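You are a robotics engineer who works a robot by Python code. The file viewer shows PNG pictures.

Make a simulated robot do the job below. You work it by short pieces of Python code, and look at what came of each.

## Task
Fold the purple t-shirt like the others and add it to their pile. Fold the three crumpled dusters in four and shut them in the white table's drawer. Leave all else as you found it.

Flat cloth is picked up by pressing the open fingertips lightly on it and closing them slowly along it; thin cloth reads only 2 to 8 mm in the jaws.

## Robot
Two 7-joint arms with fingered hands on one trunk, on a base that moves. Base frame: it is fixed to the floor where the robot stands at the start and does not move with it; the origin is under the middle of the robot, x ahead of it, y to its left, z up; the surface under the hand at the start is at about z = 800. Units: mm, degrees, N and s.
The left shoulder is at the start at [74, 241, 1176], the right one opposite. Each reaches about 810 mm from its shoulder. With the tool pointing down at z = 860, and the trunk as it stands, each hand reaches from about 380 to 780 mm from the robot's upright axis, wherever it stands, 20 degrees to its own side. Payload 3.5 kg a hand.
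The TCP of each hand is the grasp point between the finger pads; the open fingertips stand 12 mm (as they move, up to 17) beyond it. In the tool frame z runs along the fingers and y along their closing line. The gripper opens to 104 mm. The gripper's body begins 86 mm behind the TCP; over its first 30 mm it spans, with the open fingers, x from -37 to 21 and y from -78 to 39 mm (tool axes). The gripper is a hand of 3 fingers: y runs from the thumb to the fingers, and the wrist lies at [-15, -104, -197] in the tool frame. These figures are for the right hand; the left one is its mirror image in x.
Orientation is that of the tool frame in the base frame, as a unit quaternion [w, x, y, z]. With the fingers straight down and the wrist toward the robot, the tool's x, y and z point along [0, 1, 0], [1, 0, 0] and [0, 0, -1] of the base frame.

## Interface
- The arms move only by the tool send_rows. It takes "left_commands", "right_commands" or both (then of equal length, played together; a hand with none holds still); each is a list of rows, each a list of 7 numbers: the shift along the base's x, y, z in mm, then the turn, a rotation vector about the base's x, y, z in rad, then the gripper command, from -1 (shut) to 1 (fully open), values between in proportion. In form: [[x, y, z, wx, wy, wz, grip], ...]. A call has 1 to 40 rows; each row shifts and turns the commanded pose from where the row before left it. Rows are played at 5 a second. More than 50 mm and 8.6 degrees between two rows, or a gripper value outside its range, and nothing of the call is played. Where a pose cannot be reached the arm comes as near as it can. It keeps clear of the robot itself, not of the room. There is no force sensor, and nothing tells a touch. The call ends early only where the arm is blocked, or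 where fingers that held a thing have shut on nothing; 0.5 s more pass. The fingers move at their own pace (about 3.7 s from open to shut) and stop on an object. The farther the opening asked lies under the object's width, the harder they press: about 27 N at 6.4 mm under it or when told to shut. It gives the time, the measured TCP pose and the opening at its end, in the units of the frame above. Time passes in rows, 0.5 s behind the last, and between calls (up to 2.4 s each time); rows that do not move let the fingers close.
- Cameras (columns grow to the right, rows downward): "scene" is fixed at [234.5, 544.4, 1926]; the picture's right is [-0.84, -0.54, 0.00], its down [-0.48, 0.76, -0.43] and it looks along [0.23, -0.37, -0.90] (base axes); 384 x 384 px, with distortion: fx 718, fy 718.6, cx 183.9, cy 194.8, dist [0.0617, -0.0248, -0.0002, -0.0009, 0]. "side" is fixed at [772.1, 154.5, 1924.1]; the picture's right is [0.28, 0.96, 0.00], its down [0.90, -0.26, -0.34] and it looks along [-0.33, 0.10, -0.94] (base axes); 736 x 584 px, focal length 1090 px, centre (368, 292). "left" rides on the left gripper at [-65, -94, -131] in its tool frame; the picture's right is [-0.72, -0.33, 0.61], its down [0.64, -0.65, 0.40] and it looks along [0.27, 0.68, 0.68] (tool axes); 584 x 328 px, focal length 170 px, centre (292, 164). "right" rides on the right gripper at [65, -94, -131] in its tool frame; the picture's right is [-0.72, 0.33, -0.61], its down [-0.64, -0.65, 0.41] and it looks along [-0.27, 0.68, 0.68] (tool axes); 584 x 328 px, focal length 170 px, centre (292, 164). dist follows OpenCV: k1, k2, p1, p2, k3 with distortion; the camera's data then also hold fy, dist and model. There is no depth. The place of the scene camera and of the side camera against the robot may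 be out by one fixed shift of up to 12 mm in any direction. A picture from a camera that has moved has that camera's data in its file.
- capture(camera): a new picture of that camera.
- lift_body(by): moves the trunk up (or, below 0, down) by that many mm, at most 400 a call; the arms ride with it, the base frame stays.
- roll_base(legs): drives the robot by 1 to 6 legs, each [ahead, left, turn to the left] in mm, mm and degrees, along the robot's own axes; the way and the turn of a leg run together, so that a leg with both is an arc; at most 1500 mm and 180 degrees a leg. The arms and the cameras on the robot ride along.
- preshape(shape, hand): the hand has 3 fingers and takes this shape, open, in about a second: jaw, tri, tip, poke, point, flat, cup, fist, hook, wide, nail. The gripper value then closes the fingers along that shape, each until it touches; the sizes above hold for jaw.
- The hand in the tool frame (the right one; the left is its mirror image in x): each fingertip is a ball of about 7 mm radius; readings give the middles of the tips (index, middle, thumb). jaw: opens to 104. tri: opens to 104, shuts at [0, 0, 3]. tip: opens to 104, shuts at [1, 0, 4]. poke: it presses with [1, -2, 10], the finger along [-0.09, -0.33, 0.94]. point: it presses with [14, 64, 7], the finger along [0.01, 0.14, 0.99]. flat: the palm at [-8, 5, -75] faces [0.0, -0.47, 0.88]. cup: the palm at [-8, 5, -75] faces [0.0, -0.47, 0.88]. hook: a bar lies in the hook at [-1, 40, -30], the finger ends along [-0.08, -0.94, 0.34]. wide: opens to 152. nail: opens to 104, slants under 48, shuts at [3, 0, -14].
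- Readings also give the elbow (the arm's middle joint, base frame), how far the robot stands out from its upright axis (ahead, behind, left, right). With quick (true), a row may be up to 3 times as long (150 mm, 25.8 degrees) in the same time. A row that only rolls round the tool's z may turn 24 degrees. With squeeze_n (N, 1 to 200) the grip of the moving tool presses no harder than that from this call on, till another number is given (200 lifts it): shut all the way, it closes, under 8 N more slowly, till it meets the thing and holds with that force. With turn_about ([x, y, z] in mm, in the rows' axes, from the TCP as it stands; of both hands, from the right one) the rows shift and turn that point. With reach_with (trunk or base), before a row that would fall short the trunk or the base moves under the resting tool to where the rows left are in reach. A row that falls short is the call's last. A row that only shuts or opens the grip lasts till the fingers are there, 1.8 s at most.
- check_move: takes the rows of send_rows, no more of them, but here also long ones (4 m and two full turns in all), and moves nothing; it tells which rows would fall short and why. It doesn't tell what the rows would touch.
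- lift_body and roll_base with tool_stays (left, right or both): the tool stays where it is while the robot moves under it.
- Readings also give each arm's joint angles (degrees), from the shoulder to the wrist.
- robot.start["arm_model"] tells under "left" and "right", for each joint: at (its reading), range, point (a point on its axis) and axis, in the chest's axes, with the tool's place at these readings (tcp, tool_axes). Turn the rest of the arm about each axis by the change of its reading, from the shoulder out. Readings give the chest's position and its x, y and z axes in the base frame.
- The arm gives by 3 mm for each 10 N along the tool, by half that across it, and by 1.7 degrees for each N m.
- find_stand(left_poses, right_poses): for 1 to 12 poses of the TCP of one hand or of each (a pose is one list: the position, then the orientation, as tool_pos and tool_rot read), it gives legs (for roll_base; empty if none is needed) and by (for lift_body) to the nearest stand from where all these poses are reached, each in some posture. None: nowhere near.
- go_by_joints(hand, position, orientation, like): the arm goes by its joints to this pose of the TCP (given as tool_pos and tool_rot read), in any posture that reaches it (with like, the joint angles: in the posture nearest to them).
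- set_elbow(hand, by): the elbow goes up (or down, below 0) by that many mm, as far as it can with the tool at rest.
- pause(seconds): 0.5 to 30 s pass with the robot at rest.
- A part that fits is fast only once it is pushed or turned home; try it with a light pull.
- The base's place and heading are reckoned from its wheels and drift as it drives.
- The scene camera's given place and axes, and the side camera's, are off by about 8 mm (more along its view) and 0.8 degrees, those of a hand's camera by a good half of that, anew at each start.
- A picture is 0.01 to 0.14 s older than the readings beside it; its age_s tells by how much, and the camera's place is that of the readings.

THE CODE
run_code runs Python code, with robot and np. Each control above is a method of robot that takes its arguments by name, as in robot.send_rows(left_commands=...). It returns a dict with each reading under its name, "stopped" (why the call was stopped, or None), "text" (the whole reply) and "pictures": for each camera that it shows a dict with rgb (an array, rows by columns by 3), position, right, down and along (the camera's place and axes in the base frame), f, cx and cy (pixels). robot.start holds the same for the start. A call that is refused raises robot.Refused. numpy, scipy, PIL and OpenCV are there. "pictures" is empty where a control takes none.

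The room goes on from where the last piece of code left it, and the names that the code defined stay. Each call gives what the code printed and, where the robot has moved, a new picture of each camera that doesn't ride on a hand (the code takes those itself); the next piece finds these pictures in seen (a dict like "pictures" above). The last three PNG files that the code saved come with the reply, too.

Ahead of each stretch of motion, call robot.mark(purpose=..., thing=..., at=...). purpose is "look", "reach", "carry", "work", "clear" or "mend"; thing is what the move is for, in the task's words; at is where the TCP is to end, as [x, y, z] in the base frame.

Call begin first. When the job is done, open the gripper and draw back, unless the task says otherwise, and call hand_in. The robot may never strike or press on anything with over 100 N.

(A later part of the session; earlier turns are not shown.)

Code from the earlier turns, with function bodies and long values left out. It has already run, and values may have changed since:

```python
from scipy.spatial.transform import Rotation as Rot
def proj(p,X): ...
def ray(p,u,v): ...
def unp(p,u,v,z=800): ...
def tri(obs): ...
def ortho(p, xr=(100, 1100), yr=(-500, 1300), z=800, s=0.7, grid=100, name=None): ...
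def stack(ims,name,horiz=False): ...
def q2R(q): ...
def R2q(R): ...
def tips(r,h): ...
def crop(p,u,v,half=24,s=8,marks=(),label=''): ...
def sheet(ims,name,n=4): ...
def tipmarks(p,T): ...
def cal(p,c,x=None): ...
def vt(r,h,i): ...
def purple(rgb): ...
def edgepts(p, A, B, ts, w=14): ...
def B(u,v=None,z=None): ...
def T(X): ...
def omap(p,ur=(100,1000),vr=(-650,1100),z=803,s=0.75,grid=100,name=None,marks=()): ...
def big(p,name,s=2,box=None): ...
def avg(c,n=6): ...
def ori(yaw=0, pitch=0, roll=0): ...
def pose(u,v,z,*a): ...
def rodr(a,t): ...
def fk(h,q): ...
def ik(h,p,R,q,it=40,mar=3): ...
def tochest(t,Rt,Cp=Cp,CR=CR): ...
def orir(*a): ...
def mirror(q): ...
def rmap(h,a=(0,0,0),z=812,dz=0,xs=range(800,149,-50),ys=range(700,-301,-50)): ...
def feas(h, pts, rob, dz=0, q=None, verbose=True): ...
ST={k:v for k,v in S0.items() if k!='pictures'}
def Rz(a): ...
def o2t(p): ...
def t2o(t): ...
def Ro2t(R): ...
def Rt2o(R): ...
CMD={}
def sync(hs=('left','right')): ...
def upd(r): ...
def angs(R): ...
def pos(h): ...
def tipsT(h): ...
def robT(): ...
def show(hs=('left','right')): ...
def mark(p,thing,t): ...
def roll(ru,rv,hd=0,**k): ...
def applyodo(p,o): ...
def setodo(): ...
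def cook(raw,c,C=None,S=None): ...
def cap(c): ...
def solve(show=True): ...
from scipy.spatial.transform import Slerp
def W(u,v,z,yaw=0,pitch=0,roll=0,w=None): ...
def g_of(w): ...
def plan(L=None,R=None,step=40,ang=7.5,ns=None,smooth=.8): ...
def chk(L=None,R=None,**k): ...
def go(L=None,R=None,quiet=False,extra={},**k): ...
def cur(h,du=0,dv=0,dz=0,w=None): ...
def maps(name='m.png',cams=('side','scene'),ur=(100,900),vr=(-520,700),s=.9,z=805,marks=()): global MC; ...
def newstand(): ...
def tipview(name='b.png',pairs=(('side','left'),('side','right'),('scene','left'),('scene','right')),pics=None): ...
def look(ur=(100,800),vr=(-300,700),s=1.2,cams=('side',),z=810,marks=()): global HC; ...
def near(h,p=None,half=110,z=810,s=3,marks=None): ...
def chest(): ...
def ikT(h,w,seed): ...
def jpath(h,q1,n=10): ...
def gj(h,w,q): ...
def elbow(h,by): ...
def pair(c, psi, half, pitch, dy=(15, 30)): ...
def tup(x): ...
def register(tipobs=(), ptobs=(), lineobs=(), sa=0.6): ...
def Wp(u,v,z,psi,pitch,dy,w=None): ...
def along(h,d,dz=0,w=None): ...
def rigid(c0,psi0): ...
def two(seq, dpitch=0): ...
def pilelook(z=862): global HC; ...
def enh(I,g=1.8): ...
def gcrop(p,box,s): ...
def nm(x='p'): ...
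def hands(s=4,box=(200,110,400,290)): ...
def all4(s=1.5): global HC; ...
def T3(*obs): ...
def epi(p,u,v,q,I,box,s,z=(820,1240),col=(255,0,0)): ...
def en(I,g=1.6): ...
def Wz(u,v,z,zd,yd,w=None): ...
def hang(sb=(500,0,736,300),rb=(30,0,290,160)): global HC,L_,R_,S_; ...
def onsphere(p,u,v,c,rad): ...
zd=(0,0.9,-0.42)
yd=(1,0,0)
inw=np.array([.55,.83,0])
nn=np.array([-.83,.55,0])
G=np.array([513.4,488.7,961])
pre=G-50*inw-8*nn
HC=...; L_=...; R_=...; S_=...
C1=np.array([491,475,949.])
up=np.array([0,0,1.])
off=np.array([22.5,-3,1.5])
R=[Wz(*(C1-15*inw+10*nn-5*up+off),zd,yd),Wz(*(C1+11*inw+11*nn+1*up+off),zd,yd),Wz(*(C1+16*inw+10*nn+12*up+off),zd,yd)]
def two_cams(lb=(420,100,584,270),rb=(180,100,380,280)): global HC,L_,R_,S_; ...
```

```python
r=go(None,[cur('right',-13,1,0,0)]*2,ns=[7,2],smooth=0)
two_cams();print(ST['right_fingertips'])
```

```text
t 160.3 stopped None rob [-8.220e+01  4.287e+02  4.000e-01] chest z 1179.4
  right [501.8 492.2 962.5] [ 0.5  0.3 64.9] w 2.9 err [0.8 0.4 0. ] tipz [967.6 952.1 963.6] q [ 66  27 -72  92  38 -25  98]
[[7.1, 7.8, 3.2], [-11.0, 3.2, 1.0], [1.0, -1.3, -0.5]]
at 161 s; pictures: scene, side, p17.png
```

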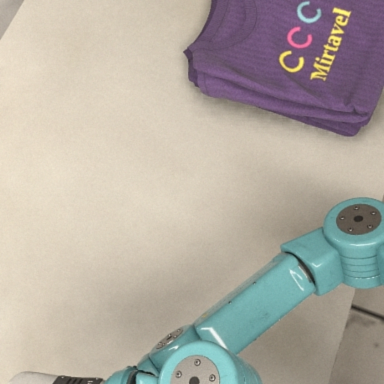

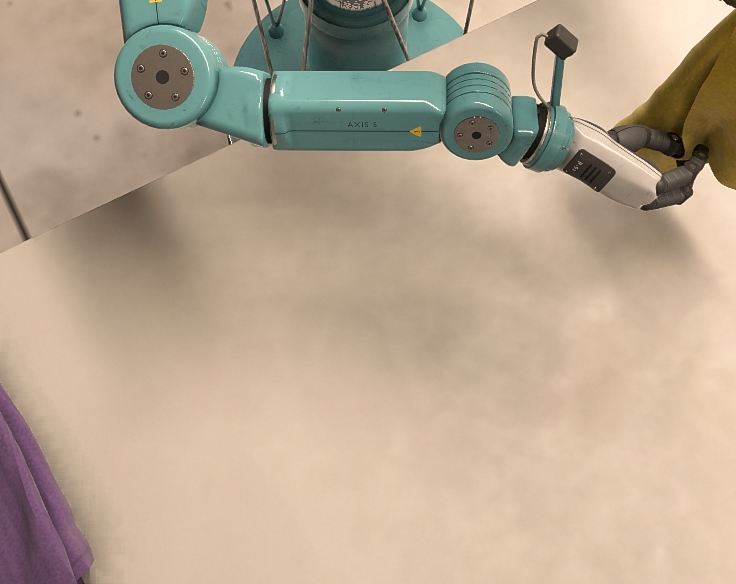

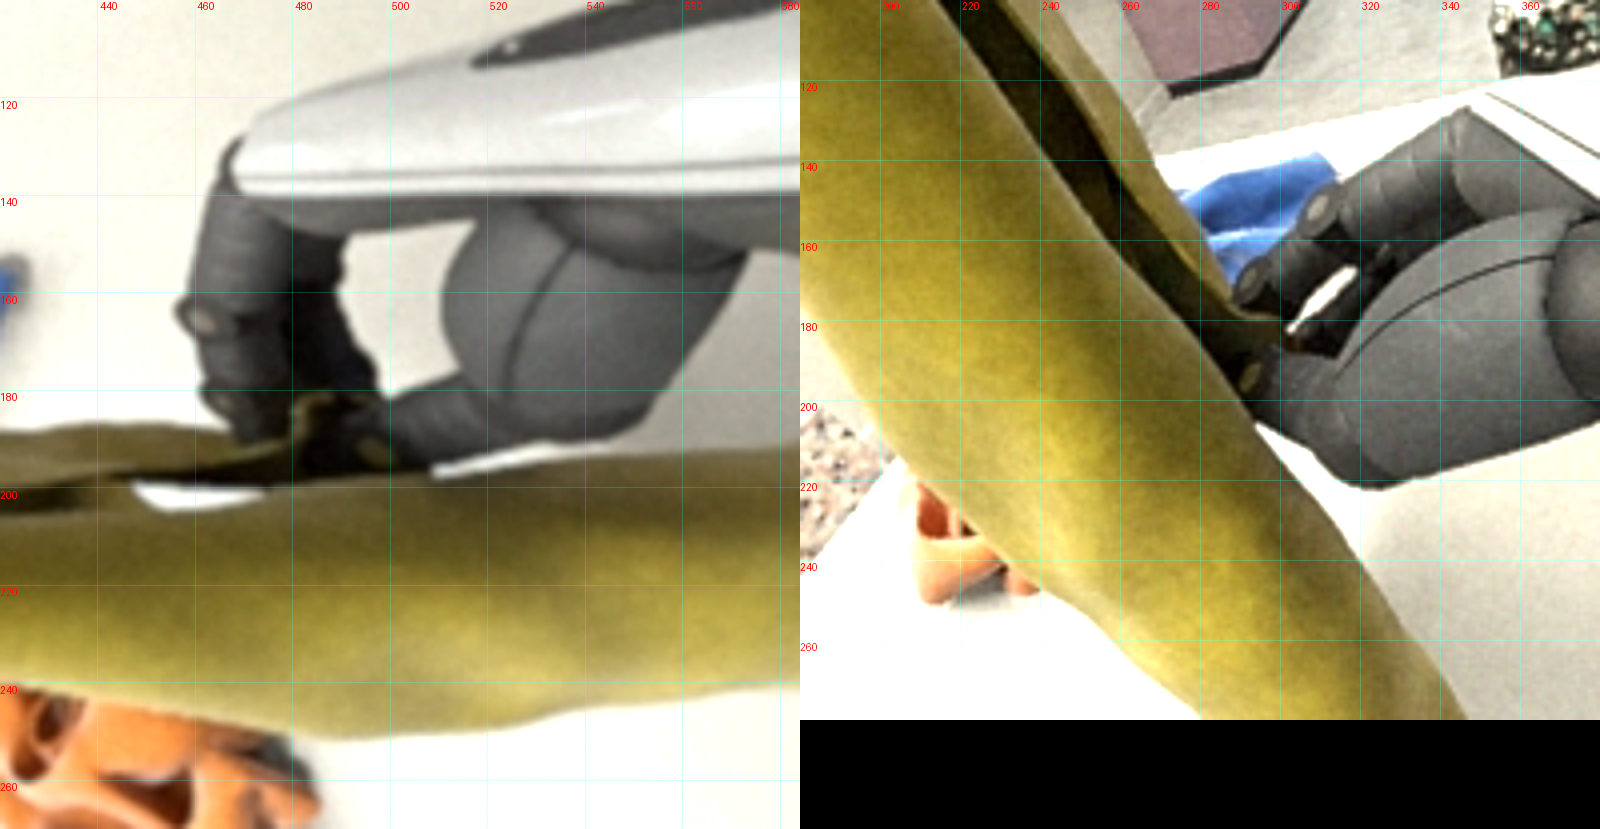

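```python
def spread(cend,D1,Lend,Rend,n=5,D0=None):
    pl,pr=o2t(CMD['left'][0]),o2t(CMD['right'][0]);c0=(pl+pr)/2;d0=pl-pr;D0=D0 or np.linalg.norm(d0);d0/=np.linalg.norm(d0)
    d1=np.array([0,1.,0]);ax=np.cross(d0,d1);an=np.arctan2(np.linalg.norm(ax),d0@d1);ax/=np.linalg.norm(ax);L=[];R=[]
    sl=Slerp([0,1],Rot.from_matrix([Ro2t(CMD['left'][1]),orir(*Lend)]));sr=Slerp([0,1],Rot.from_matrix([Ro2t(CMD['right'][1]),orir(*Rend)]))
    for t in np.arange(1,n+1)/n:
        c=c0*(1-t)+np.array(cend)*t;d=rodr(ax,an*t)@d0;D=D0*(1-t)+D1*t-12*np.sin(np.pi*t)
        L.append(dict(p=c+d*D/2,R=sl(t).as_matrix(),w=None));R.append(dict(p=c-d*D/2,R=sr(t).as_matrix(),w=None))
    return L,R
L,R=spread((570,385,1125),250,(0,20,-35),(0,22,-3))
if chk(L,R,step=24,ang=6):
    mark('work','yellow duster',L[-1]['p'])
    r=go(L,R,step=24,ang=6)
    all4()
```

```text
15 rows: every row is in reach
t 165.2 stopped None rob [-8.220e+01  4.287e+02  4.000e-01] chest z 1179.0
  left [ 569.4  508.9 1125.3] [  0.2  20.  -35.2] w 0.0 err [-0.5 -1.1  0.3] tipz [1126.4 1115.4 1121.6] q [ 92  36 -68  99  44 -60  86]
  right [ 570.7  260.3 1125.6] [ 0.1 22.  -2.8] w 1.9 err [0.7 0.3 0.6] tipz [1124.9 1125.5 1125.1] q [108  39 -85  99  46 -73  64]
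at 166 s; pictures: scene, side, a18.png
```

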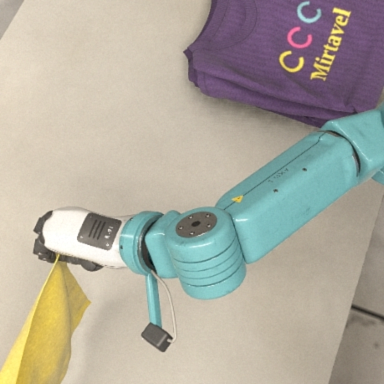

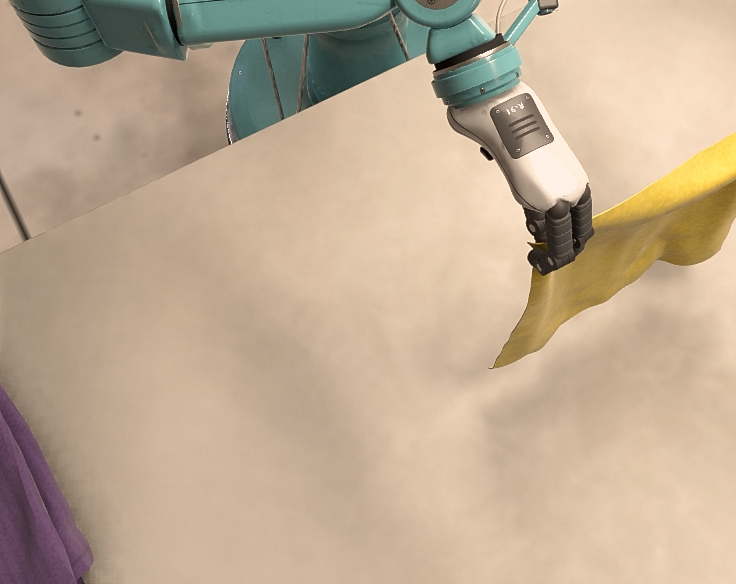

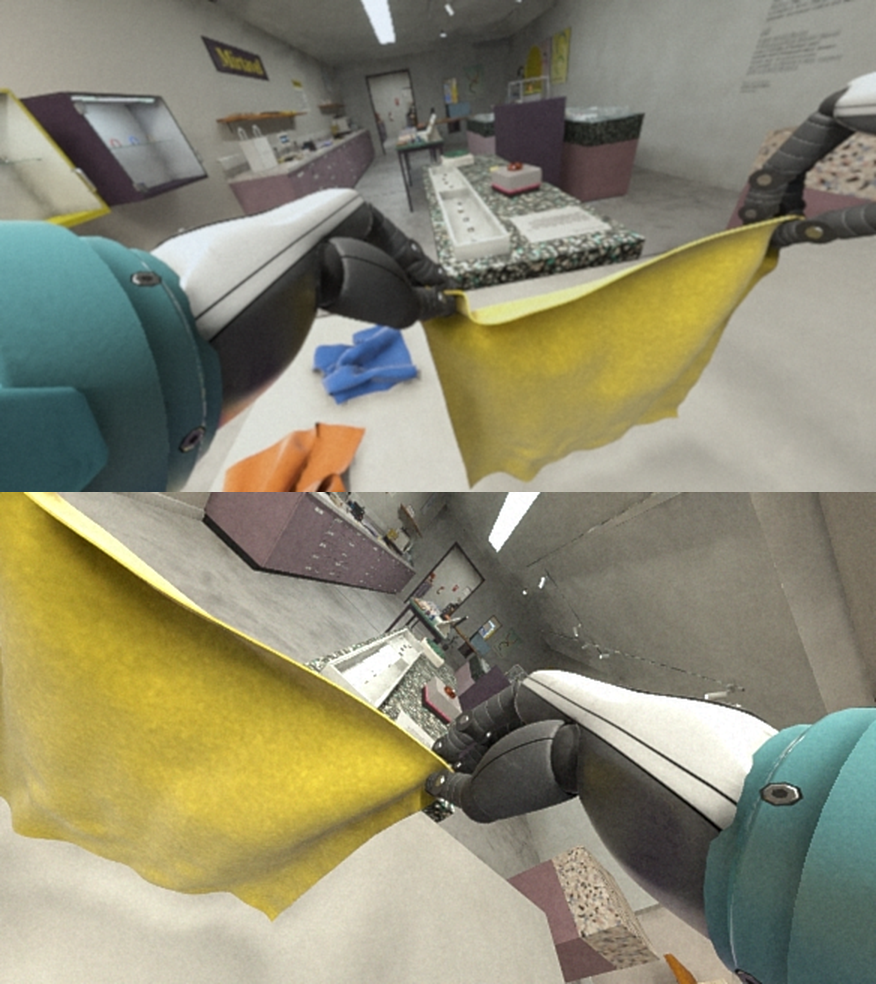

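```python
def LR(seq,D,vc,rl=-35,rr=-3,yl=0,yr=0):
    return [W(u,vc+D/2,z,yl,p,rl) for u,z,p in seq],[W(u,vc-D/2,z,yr,p+2,rr) for u,z,p in seq]
L,R=LR([(625,1105,24),(610,1065,22),(520,985,18),(410,900,12),(320,850,8)],255,375)
if chk(L,R,step=22):
    mark('work','yellow duster',L[-1]['p'])
    r=go(L,R,step=22)
    look(ur=(200,700),vr=(100,650),s=2,z=803)
```

```text
23 rows: every row is in reach
t 172.4 stopped None rob [-8.220e+01  4.287e+02  4.000e-01] chest z 1179.5
  left [319.  501.5 850.6] [  0.5   7.7 -34.8] w 0.0 err [-1.  -1.1  0.6] tipz [851.1 840.7 847.3] q [ 48  51 -82 135  -3 -59 111]
  right [320.8 247.8 850.7] [ 0.1 10.1 -2.9] w 1.9 err [0.8 0.3 0.7] tipz [848.2 850.1 850. ] q [  74   52 -104  142    7  -90   97]
at 173 s; pictures: scene, side, m.png, a.png
```

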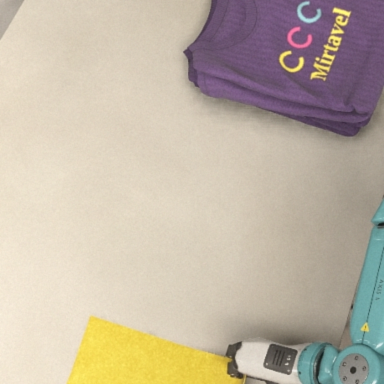

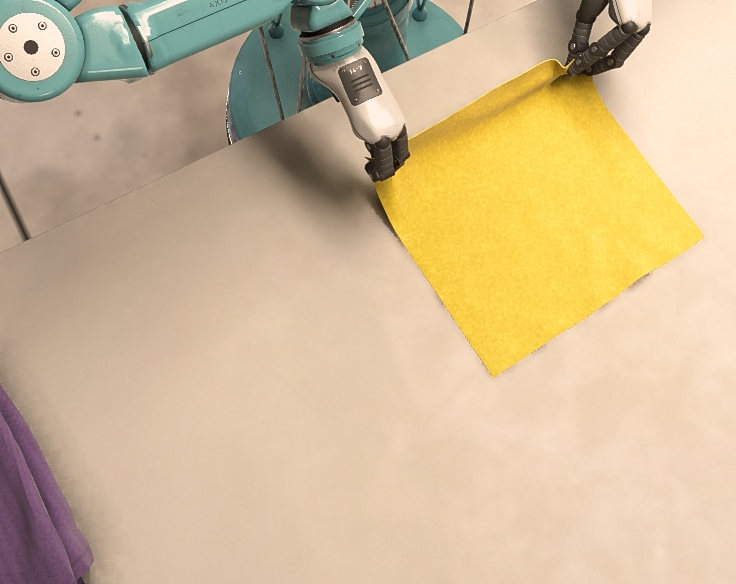

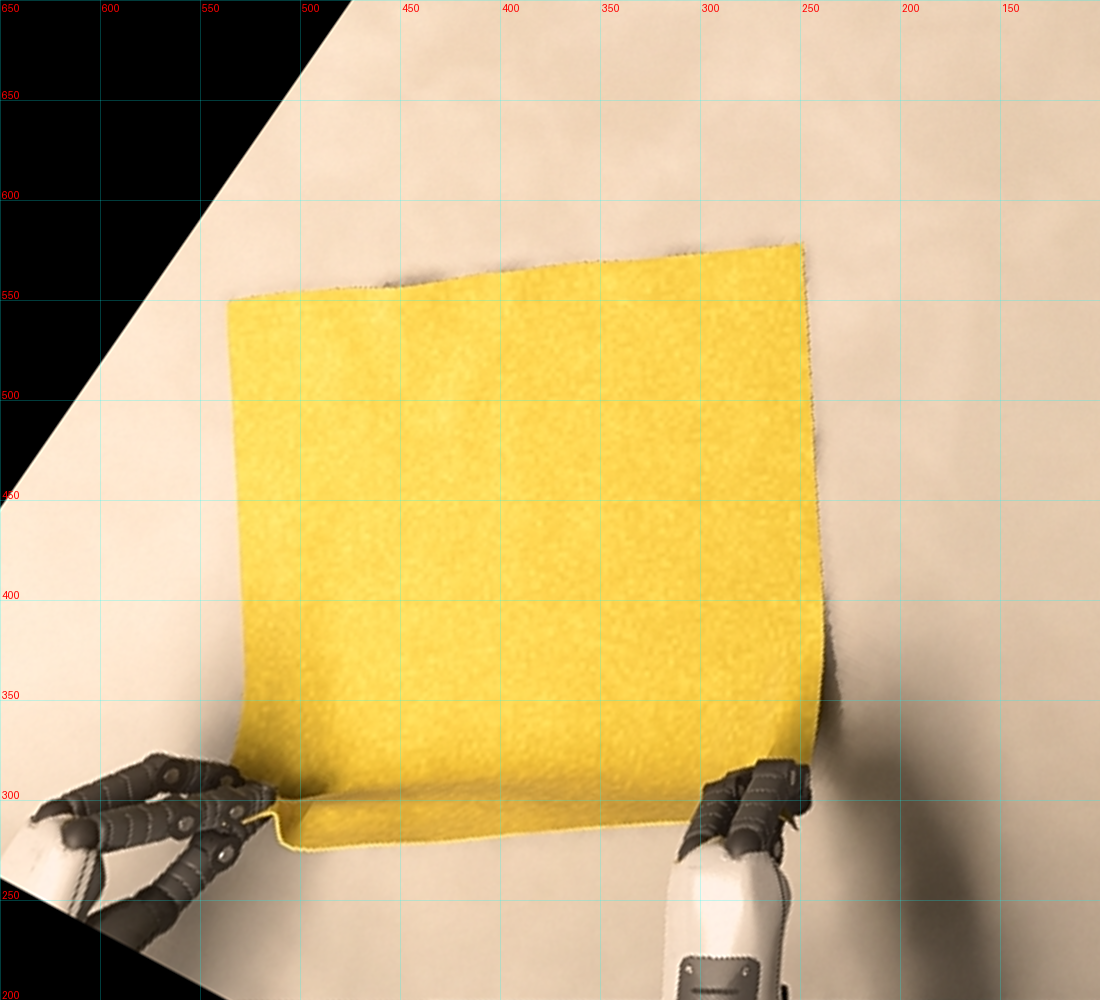

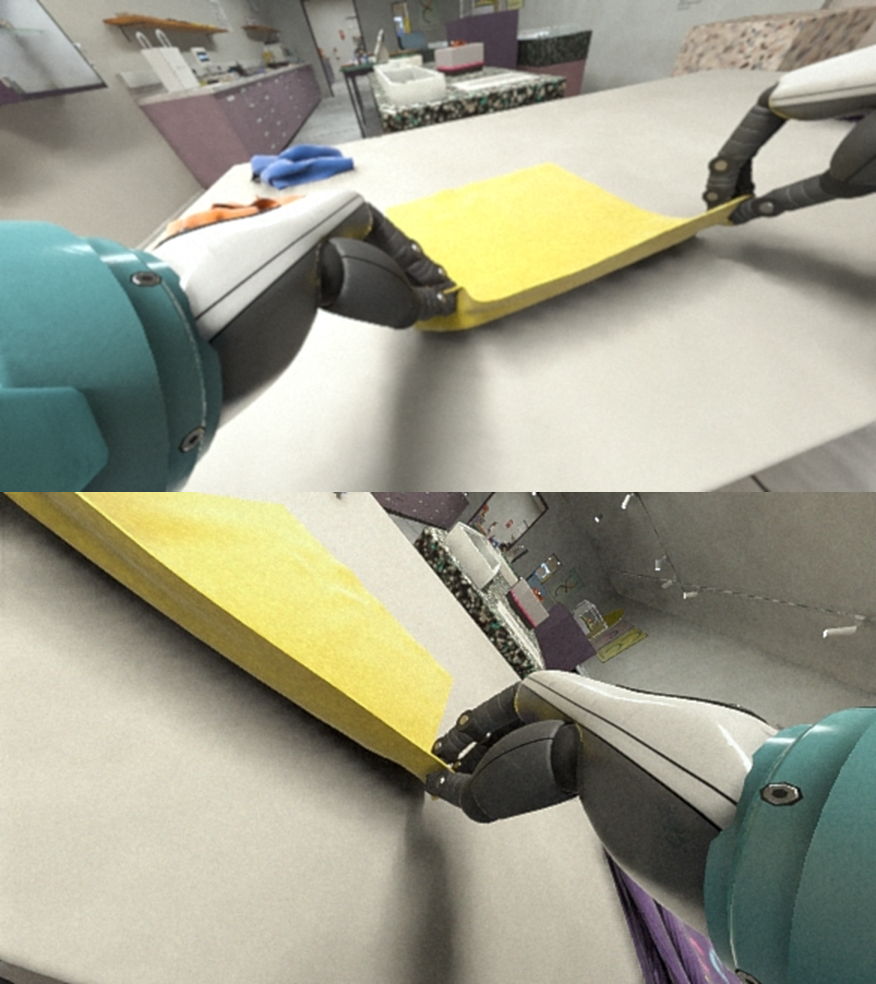

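```python
L=[W(360,503,890,2,2,-33),W(410,505,903,3,-5,-31),W(465,508,878,4,-13,-29),W(503,510,842,5,-20,-27),W(514,510,826,5,-22,-26)]
R=[W(375,250,900,2,4,-3),W(437,252,918,3,-2,-2),W(500,256,885,4,-8,0),W(546,258,842,5,-13,2),W(558,259,824,5,-15,3)]
if chk(L,R,step=[20,20,20,16,8]):
    mark('work','yellow duster',L[-1]['p'])
    r=go(L,R,step=[20,20,20,16,8])
    look(ur=(300,700),vr=(150,620),s=2.4,z=805)
```

```text
19 rows: every row is in reach
t 179.0 stopped None rob [-8.220e+01  4.287e+02  4.000e-01] chest z 1179.1
  left [513.6 508.7 826.7] [  5.1 -21.8 -25.8] w 0.0 err [-0.4 -1.3  0.7] tipz [825.1 817.9 825.5] q [ 75  25 -80  67  78 -53  46]
  right [559.4 258.4 823.9] [  4.8 -15.1   3.2] w 1.9 err [ 1.4 -0.6 -0.1] tipz [819.2 821.  823.2] q [ 83  24 -88  58  71 -58  34]
at 179 s; pictures: scene, side, m.png, a.png
```

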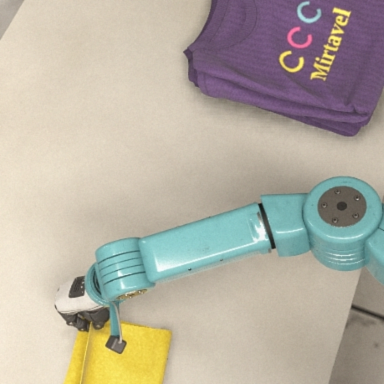

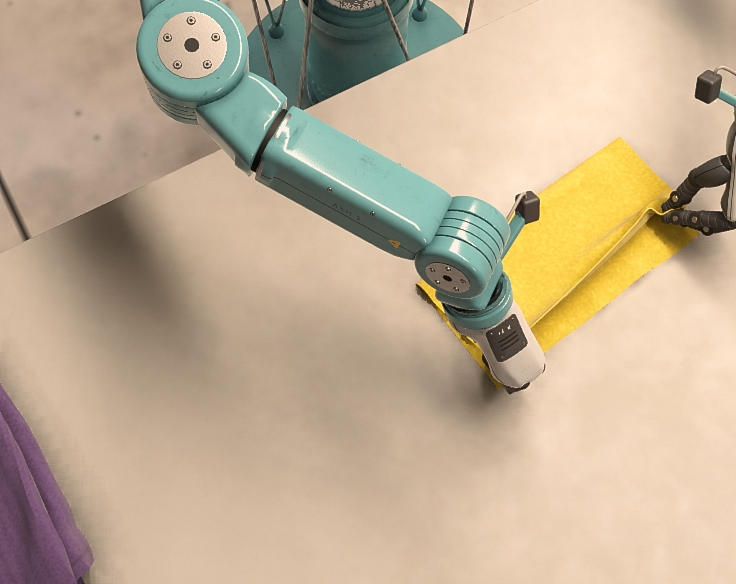

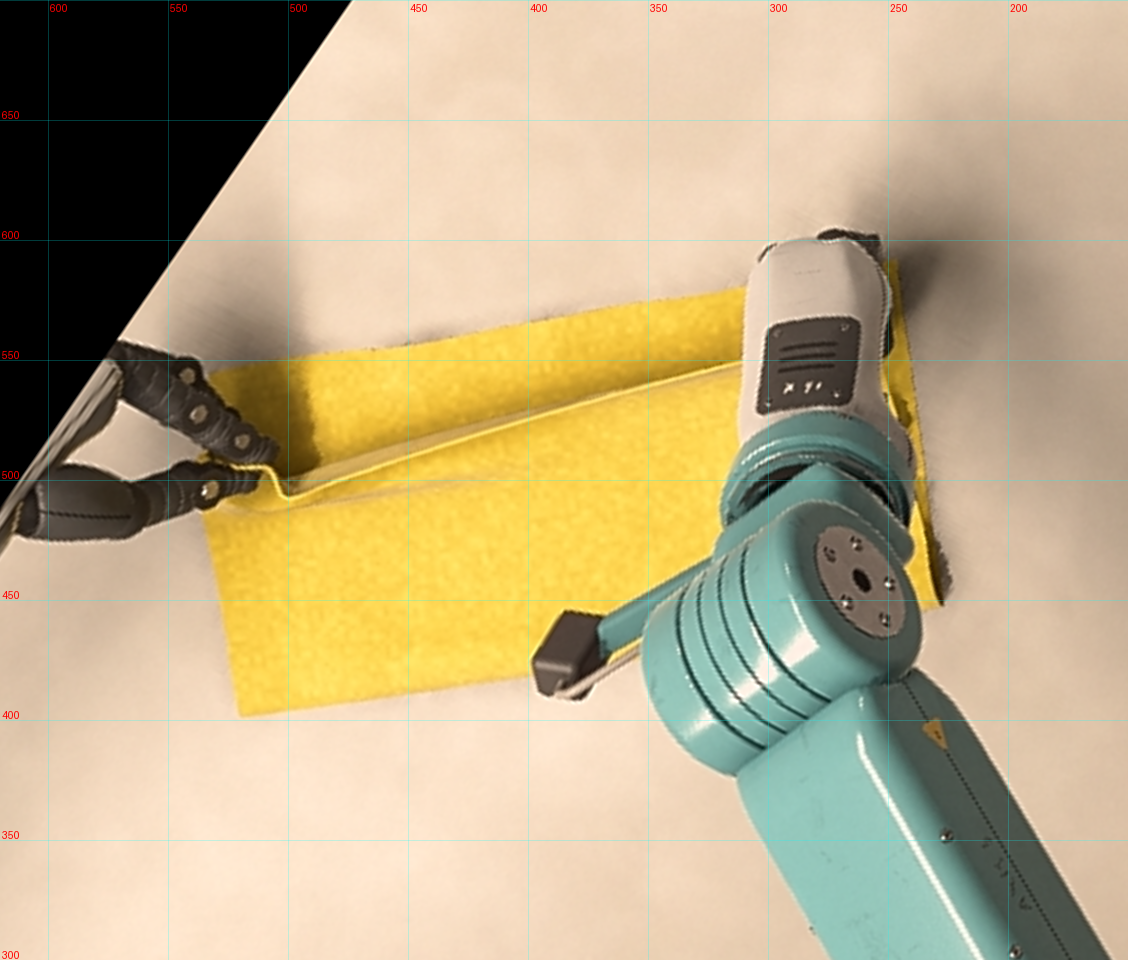

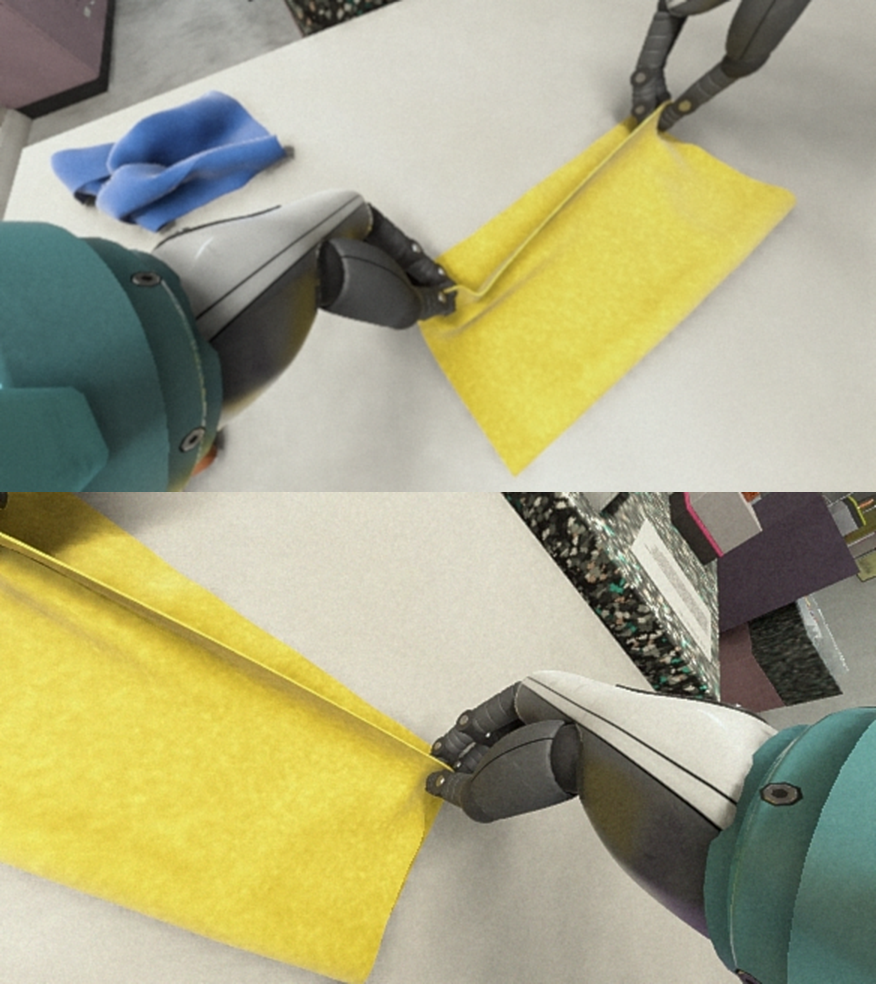

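```python
L=[W(517,509,826,6,-16,-24,w=12),W(532,511,824,7,-3,-20,w=30),W(575,517,821,8,3,-12,w=34),W(560,560,890,-20,0,0,w=46)]
R=[W(561,257,823,6,-10,3,w=12),W(576,259,821,7,0,2,w=30),W(612,264,820,8,6,0,w=34),W(560,170,900,30,0,0,w=46)]
if chk(L,R,step=[8,8,12,30],ns=[2,4,1,1]):
    mark('clear','yellow duster',L[-1]['p'])
    r=go(L,R,step=[8,8,12,30],ns=[2,4,1,1])
    look(ur=(300,700),vr=(150,620),s=2.4,z=805)
```

```text
15 rows: every row is in reach
t 182.5 stopped None rob [-8.220e+01  4.287e+02  4.000e-01] chest z 1178.9
  left [559.5 559.3 890.4] [-19.8   0.1  -0.2] w 44.5 err [-0.5 -0.7  0.4] tipz [886.8 886.  887.5] q [ 89  30 -92  78  62 -50  38]
  right [560.7 170.  900.8] [30.   0.2 -0.2] w 44.8 err [ 0.7 -0.   0.8] tipz [896.8 897.  898.2] q [ 88  46 -88  75  84 -46   0]
at 182 s; pictures: scene, side, m.png, a.png
```

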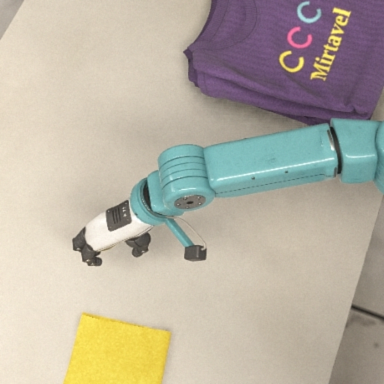

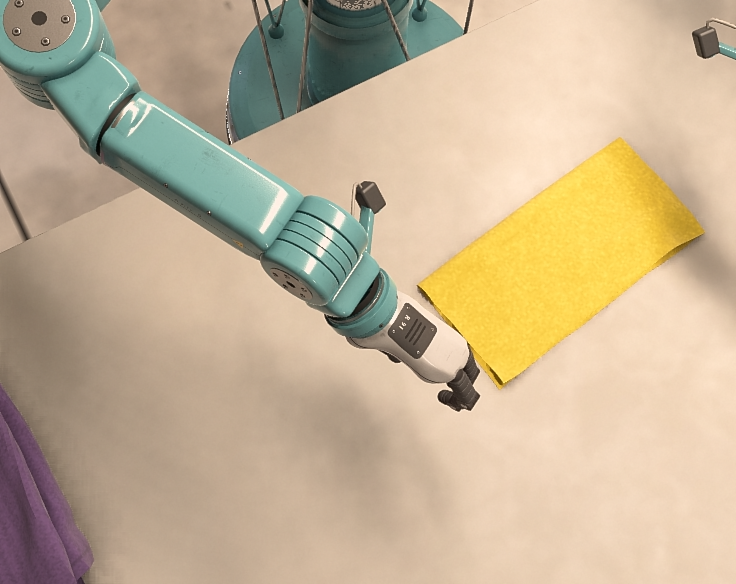

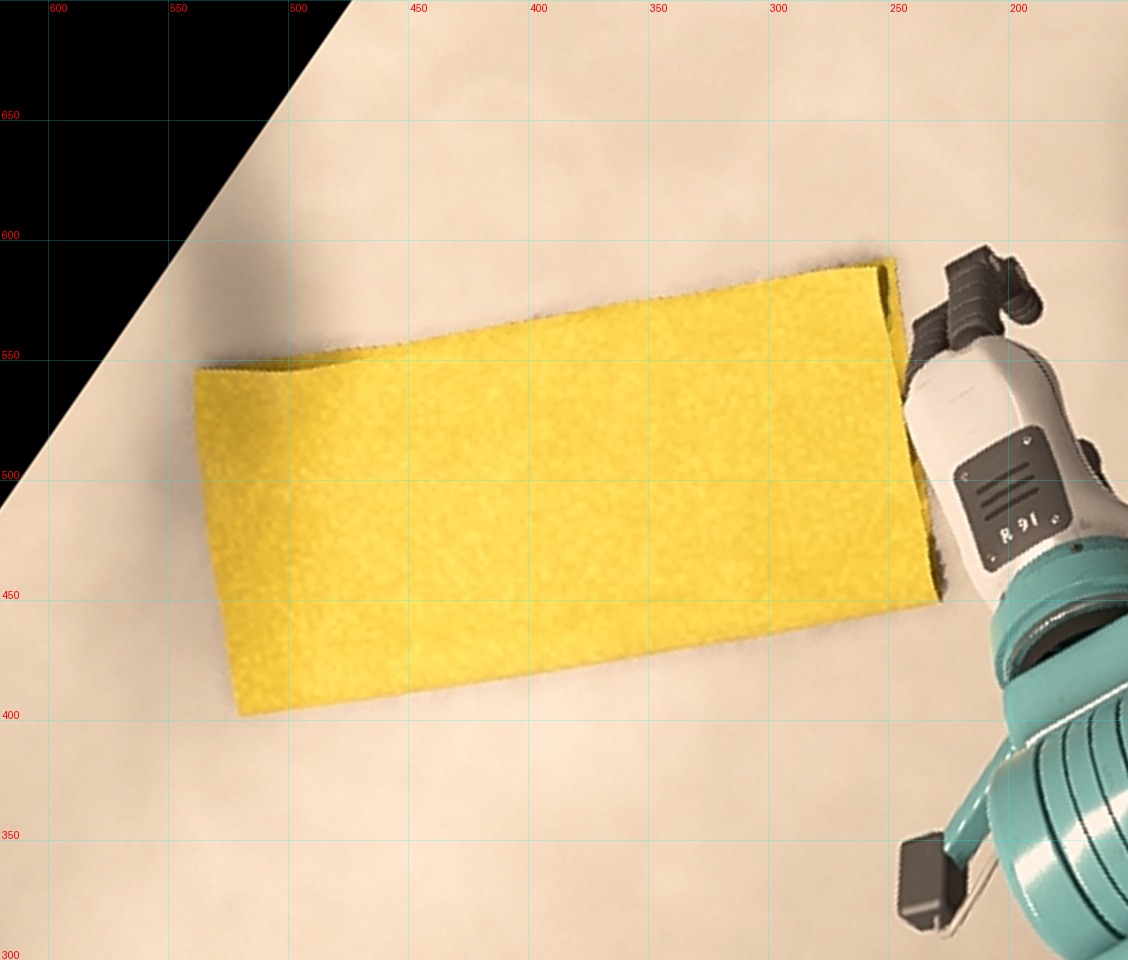

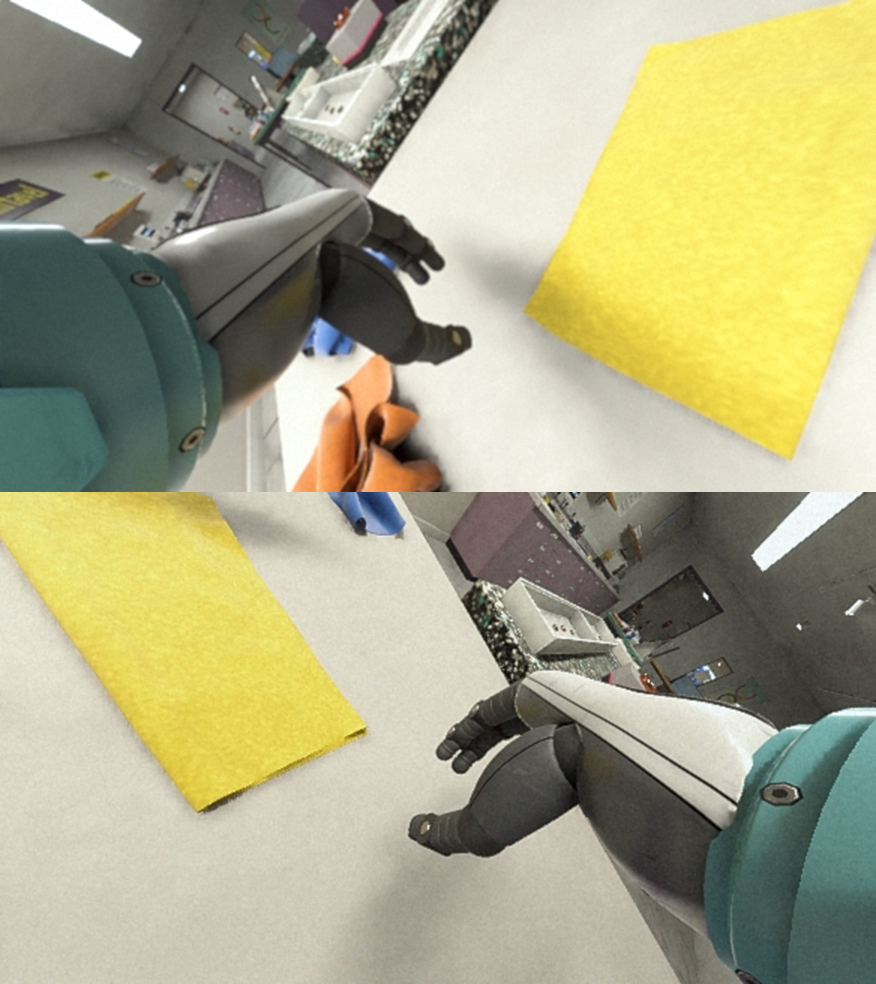

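```python
e1=np.array([.988,.156,0]);e2=np.array([-.156,.988,0]);D_=np.array([449,228,0.]);A_=np.array([402,520,0.])
g=D_+66*e1+(5+25)*e2;yaw=93
R=[W(g[0]+8,g[1]-25,862,70,0,w=36),W(g[0],g[1],835,yaw,1.3,w=36),W(g[0],g[1],820,yaw,1.3),W(g[0],g[1],812,yaw,1.3)]
f=A_+66*e1-52*e2
if chk(None,R+[W(*((g+f)/2+[0,0,900]),yaw),W(f[0],f[1],825,yaw),W(f[0]-10,f[1]+70,822,yaw,8)],step=[35,18,8,4,40,40,40]):
    mark('reach','yellow duster',(g[0],g[1],812))
    r=go(None,R,step=[35,18,8,4])
    near('right',z=805).save(nm())
```

```text
24 rows: every row is in reach
t 185.6 stopped None rob [-8.220e+01  4.287e+02  4.000e-01] chest z 1178.4
  right [510.8 268.1 814.7] [93.1  1.2  0.2] w 35.5 err [1.3 0.1 2.7] tipz [811.5 811.  812. ] q [ 77  23 -77  42 112 -71 -85]
at 186 s; pictures: scene, side, p19.png
```

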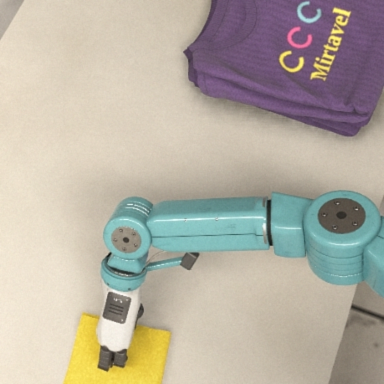

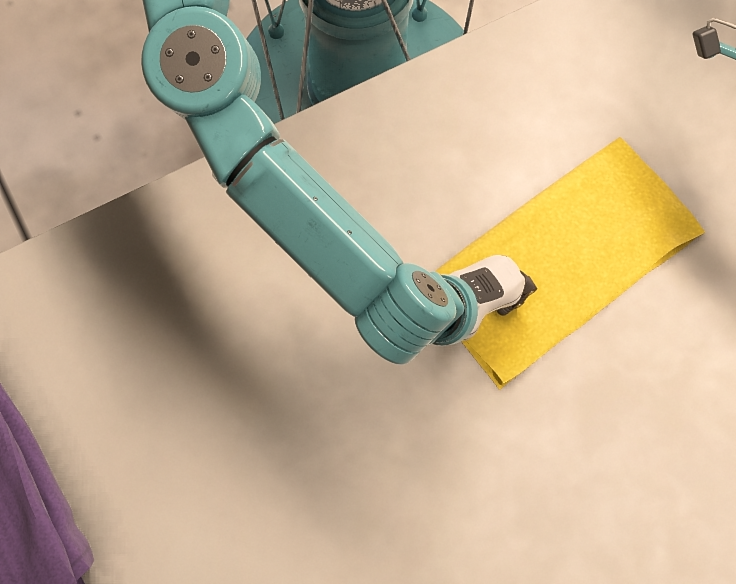

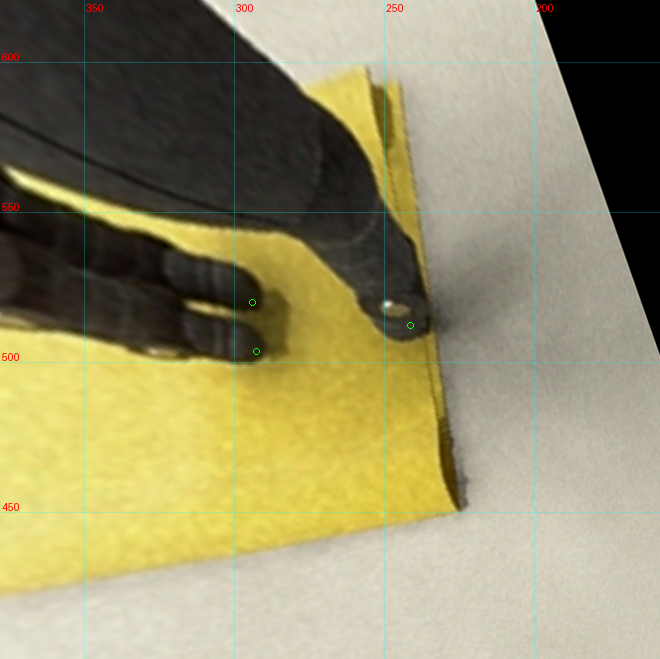

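```python
mark('work','yellow duster',(476,470,825))
r=go(None,[along('right',15,0,0)]*2,ns=[9,2],smooth=0)
p1=cap('right');g0=o2t(CMD['right'][0])
R=[W(g0[0]-1,g0[1]+6,830,94),W(g0[0]-5,g0[1]+32,868,95)]
r=go(None,R,step=[9,16])
p2=cap('right');sd=cap('side')
stack([gcrop(p1,(150,100,400,328),2.6),gcrop(p2,(150,100,400,328),2.6),gcrop(sd,(400,200,600,400),2.6)],nm(),True)
```

```text
t 188.3 stopped None rob [-8.220e+01  4.287e+02  4.000e-01] chest z 1178.3
  right [510.8 282.6 814.5] [93.1  1.1  0.3] w 4.2 err [ 2.1 -0.3  2.5] tipz [810.  813.2 814. ] q [ 77  21 -77  42 112 -70 -83]
t 190.1 stopped None rob [-8.220e+01  4.287e+02  4.000e-01] chest z 1179.0
  right [505.4 315.1 868.2] [94.9  0.1  0.2] w 0.0 err [1.6 0.2 0.2] tipz [862.7 865.1 867.5] q [ 82  23 -79  52 111 -71 -73]
at 190 s; pictures: scene, side, p20.png
```

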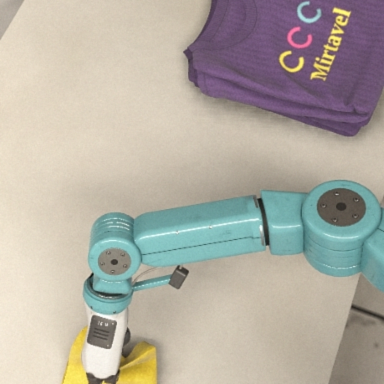

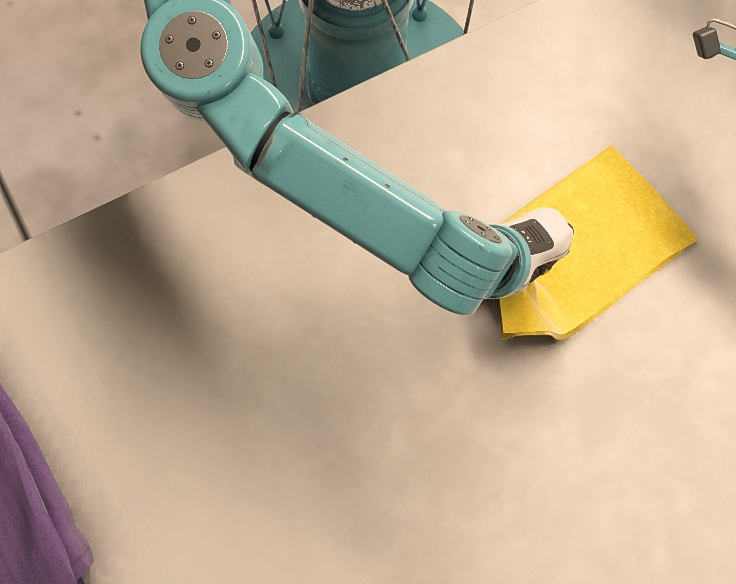

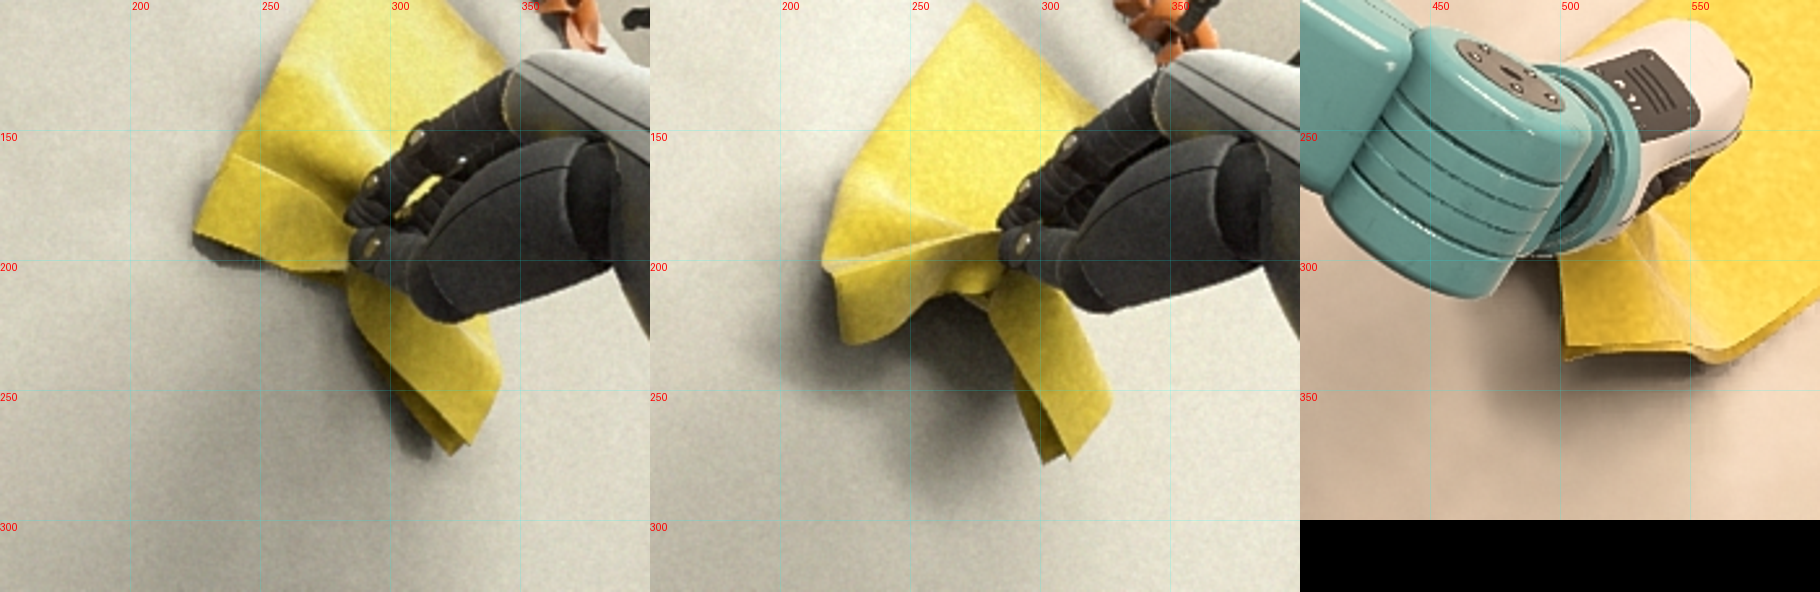

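```python
A_=T(unp(sd,611,146,805));B_=T(unp(sd,697,241,805));print(A_.round(),B_.round())
e1=(B_-A_)/np.linalg.norm(B_-A_);e2=np.array([-e1[1],e1[0],0]);print(np.degrees(np.arctan2(e1[1],e1[0])))
f=A_+68*e1-50*e2;g1=o2t(CMD['right'][0])
def mixp(a,b,t): return (a*(1-t)+b*t)[:2]
for pe in(-35,-25,-15,0):
    R=[W(*mixp(g1,f,.2),896,96,pe*.2),W(*mixp(g1,f,.45),900,97,pe*.5),W(*mixp(g1,f,.72),872,98,pe*.8),W(*mixp(g1,f,.93),842,98,pe),W(f[0],f[1],828,98,pe)]
    print(pe)
    if chk(None,R,step=[16,16,16,16,8]):
        r=go(None,R,step=[16,16,16,16,8]);break
look(ur=(330,650),vr=(250,600),s=3,z=808)
```

```text
[406. 505. 805.] [550. 525. 805.]
8.117036359977792
-35
16 rows: right hand would fall short: row 13, 15 (row 13: joint 2 at its end (1 is at the shoulder); short by 11.0 mm and 2.0 degrees; the last pose is in reach with the trunk moved by -150.0 mm; with reach_with the robot looks for a place from which the rows are in reach)
-25
16 rows: every row is in reach
t 194.2 stopped None rob [-8.220e+01  4.287e+02  4.000e-01] chest z 1179.6
  right [481.4 464.  827.9] [ 97.9 -25.1   0. ] w 0.0 err [ 0.7 -0.6 -0.1] tipz [819.6 823.2 827.9] q [ 85 -22 -97   9 101 -73 -68]
at 194 s; pictures: scene, side, m.png, a.png
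```

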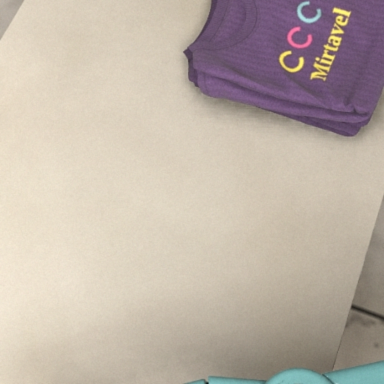

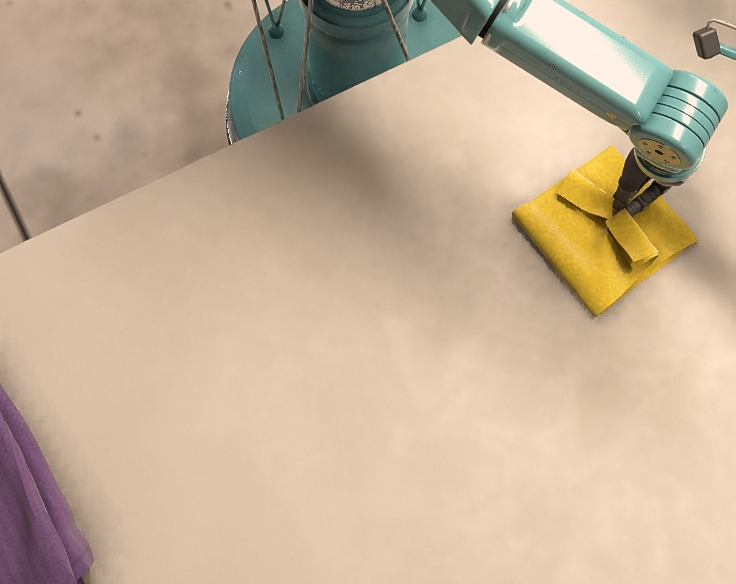

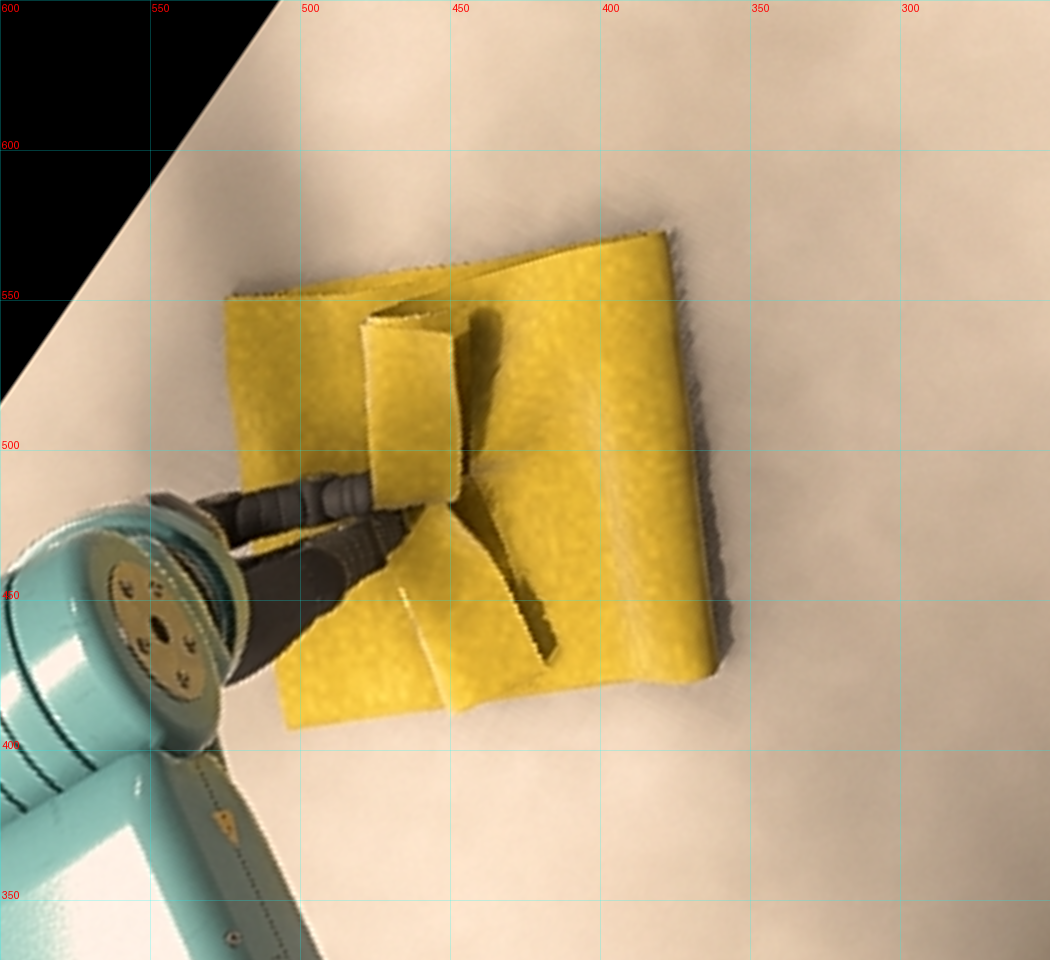

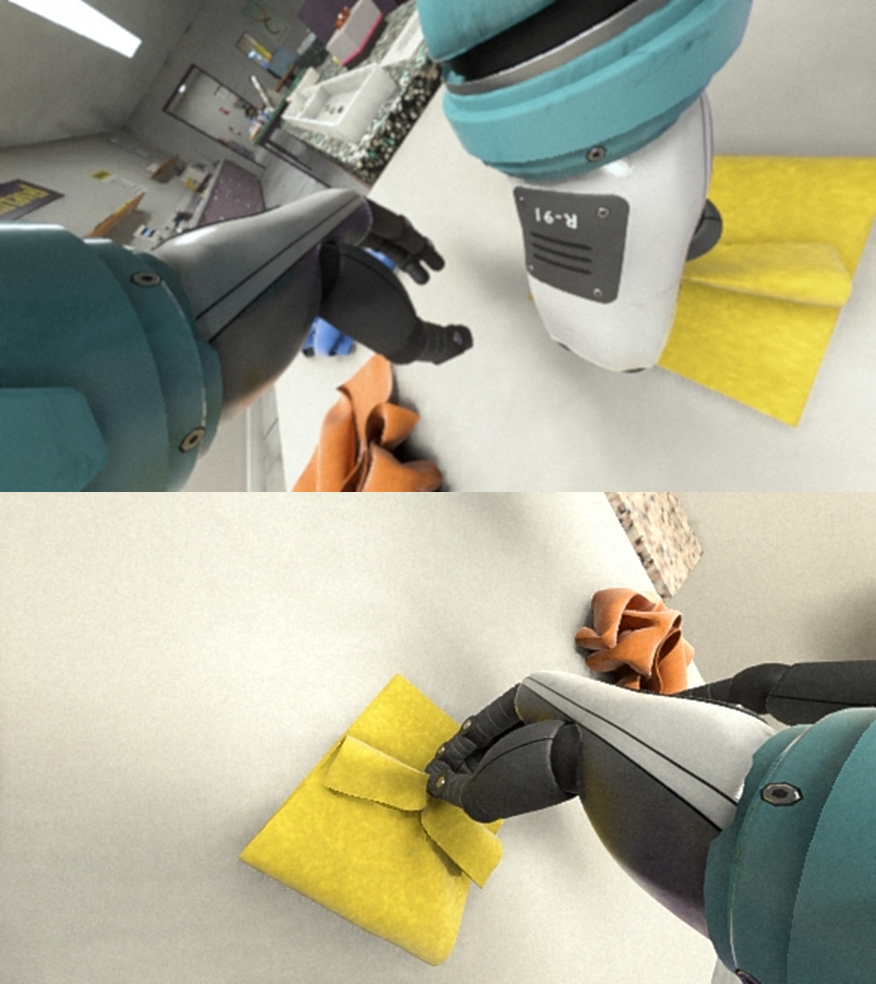

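```python
L=[W(562,600,905,-15),W(566,680,930,-8),W(570,730,945,0),W(570,740,950,0)]
c=np.array([481,464.,0])
R=[W(*(c+2*e2)[:2],827,98,-19,w=12),W(*(c+17*e2)[:2],823,98,0,w=32),W(*(c+82*e2)[:2],822,98,10,w=36),W(*(c+60*e2)[:2],880,90,10,w=44)]
R+=[W(470,380,905,70,5)];L+=[W(570,740,950,0)]
if chk(L,R,step=[22,22,13,25,35],ns=[2,4,1,1,1]):
    mark('clear','yellow duster',R[-1]['p'])
    r=go(L,R,step=[22,22,13,25,35],ns=[2,4,1,1,1])
look(ur=(330,650),vr=(250,600),s=3,z=808)
```

```text
20 rows: every row is in reach
t 198.8 stopped None rob [-8.220e+01  4.287e+02  4.000e-01] chest z 1178.0
  left [569.9 739.3 949.4] [ 0.1 -0.   0. ] w 45.4 err [-0.1 -0.7 -0.6] tipz [945.7 945.  947.5] q [ 94  48 -89  80  65 -57  39]
  right [471.5 379.2 905.6] [70.   4.9  0.2] w 43.8 err [ 1.5 -0.8  0.6] tipz [903.7 903.7 899.6] q [ 89  33 -91  86  98 -43 -22]
at 199 s; pictures: scene, side, m.png, a.png
```

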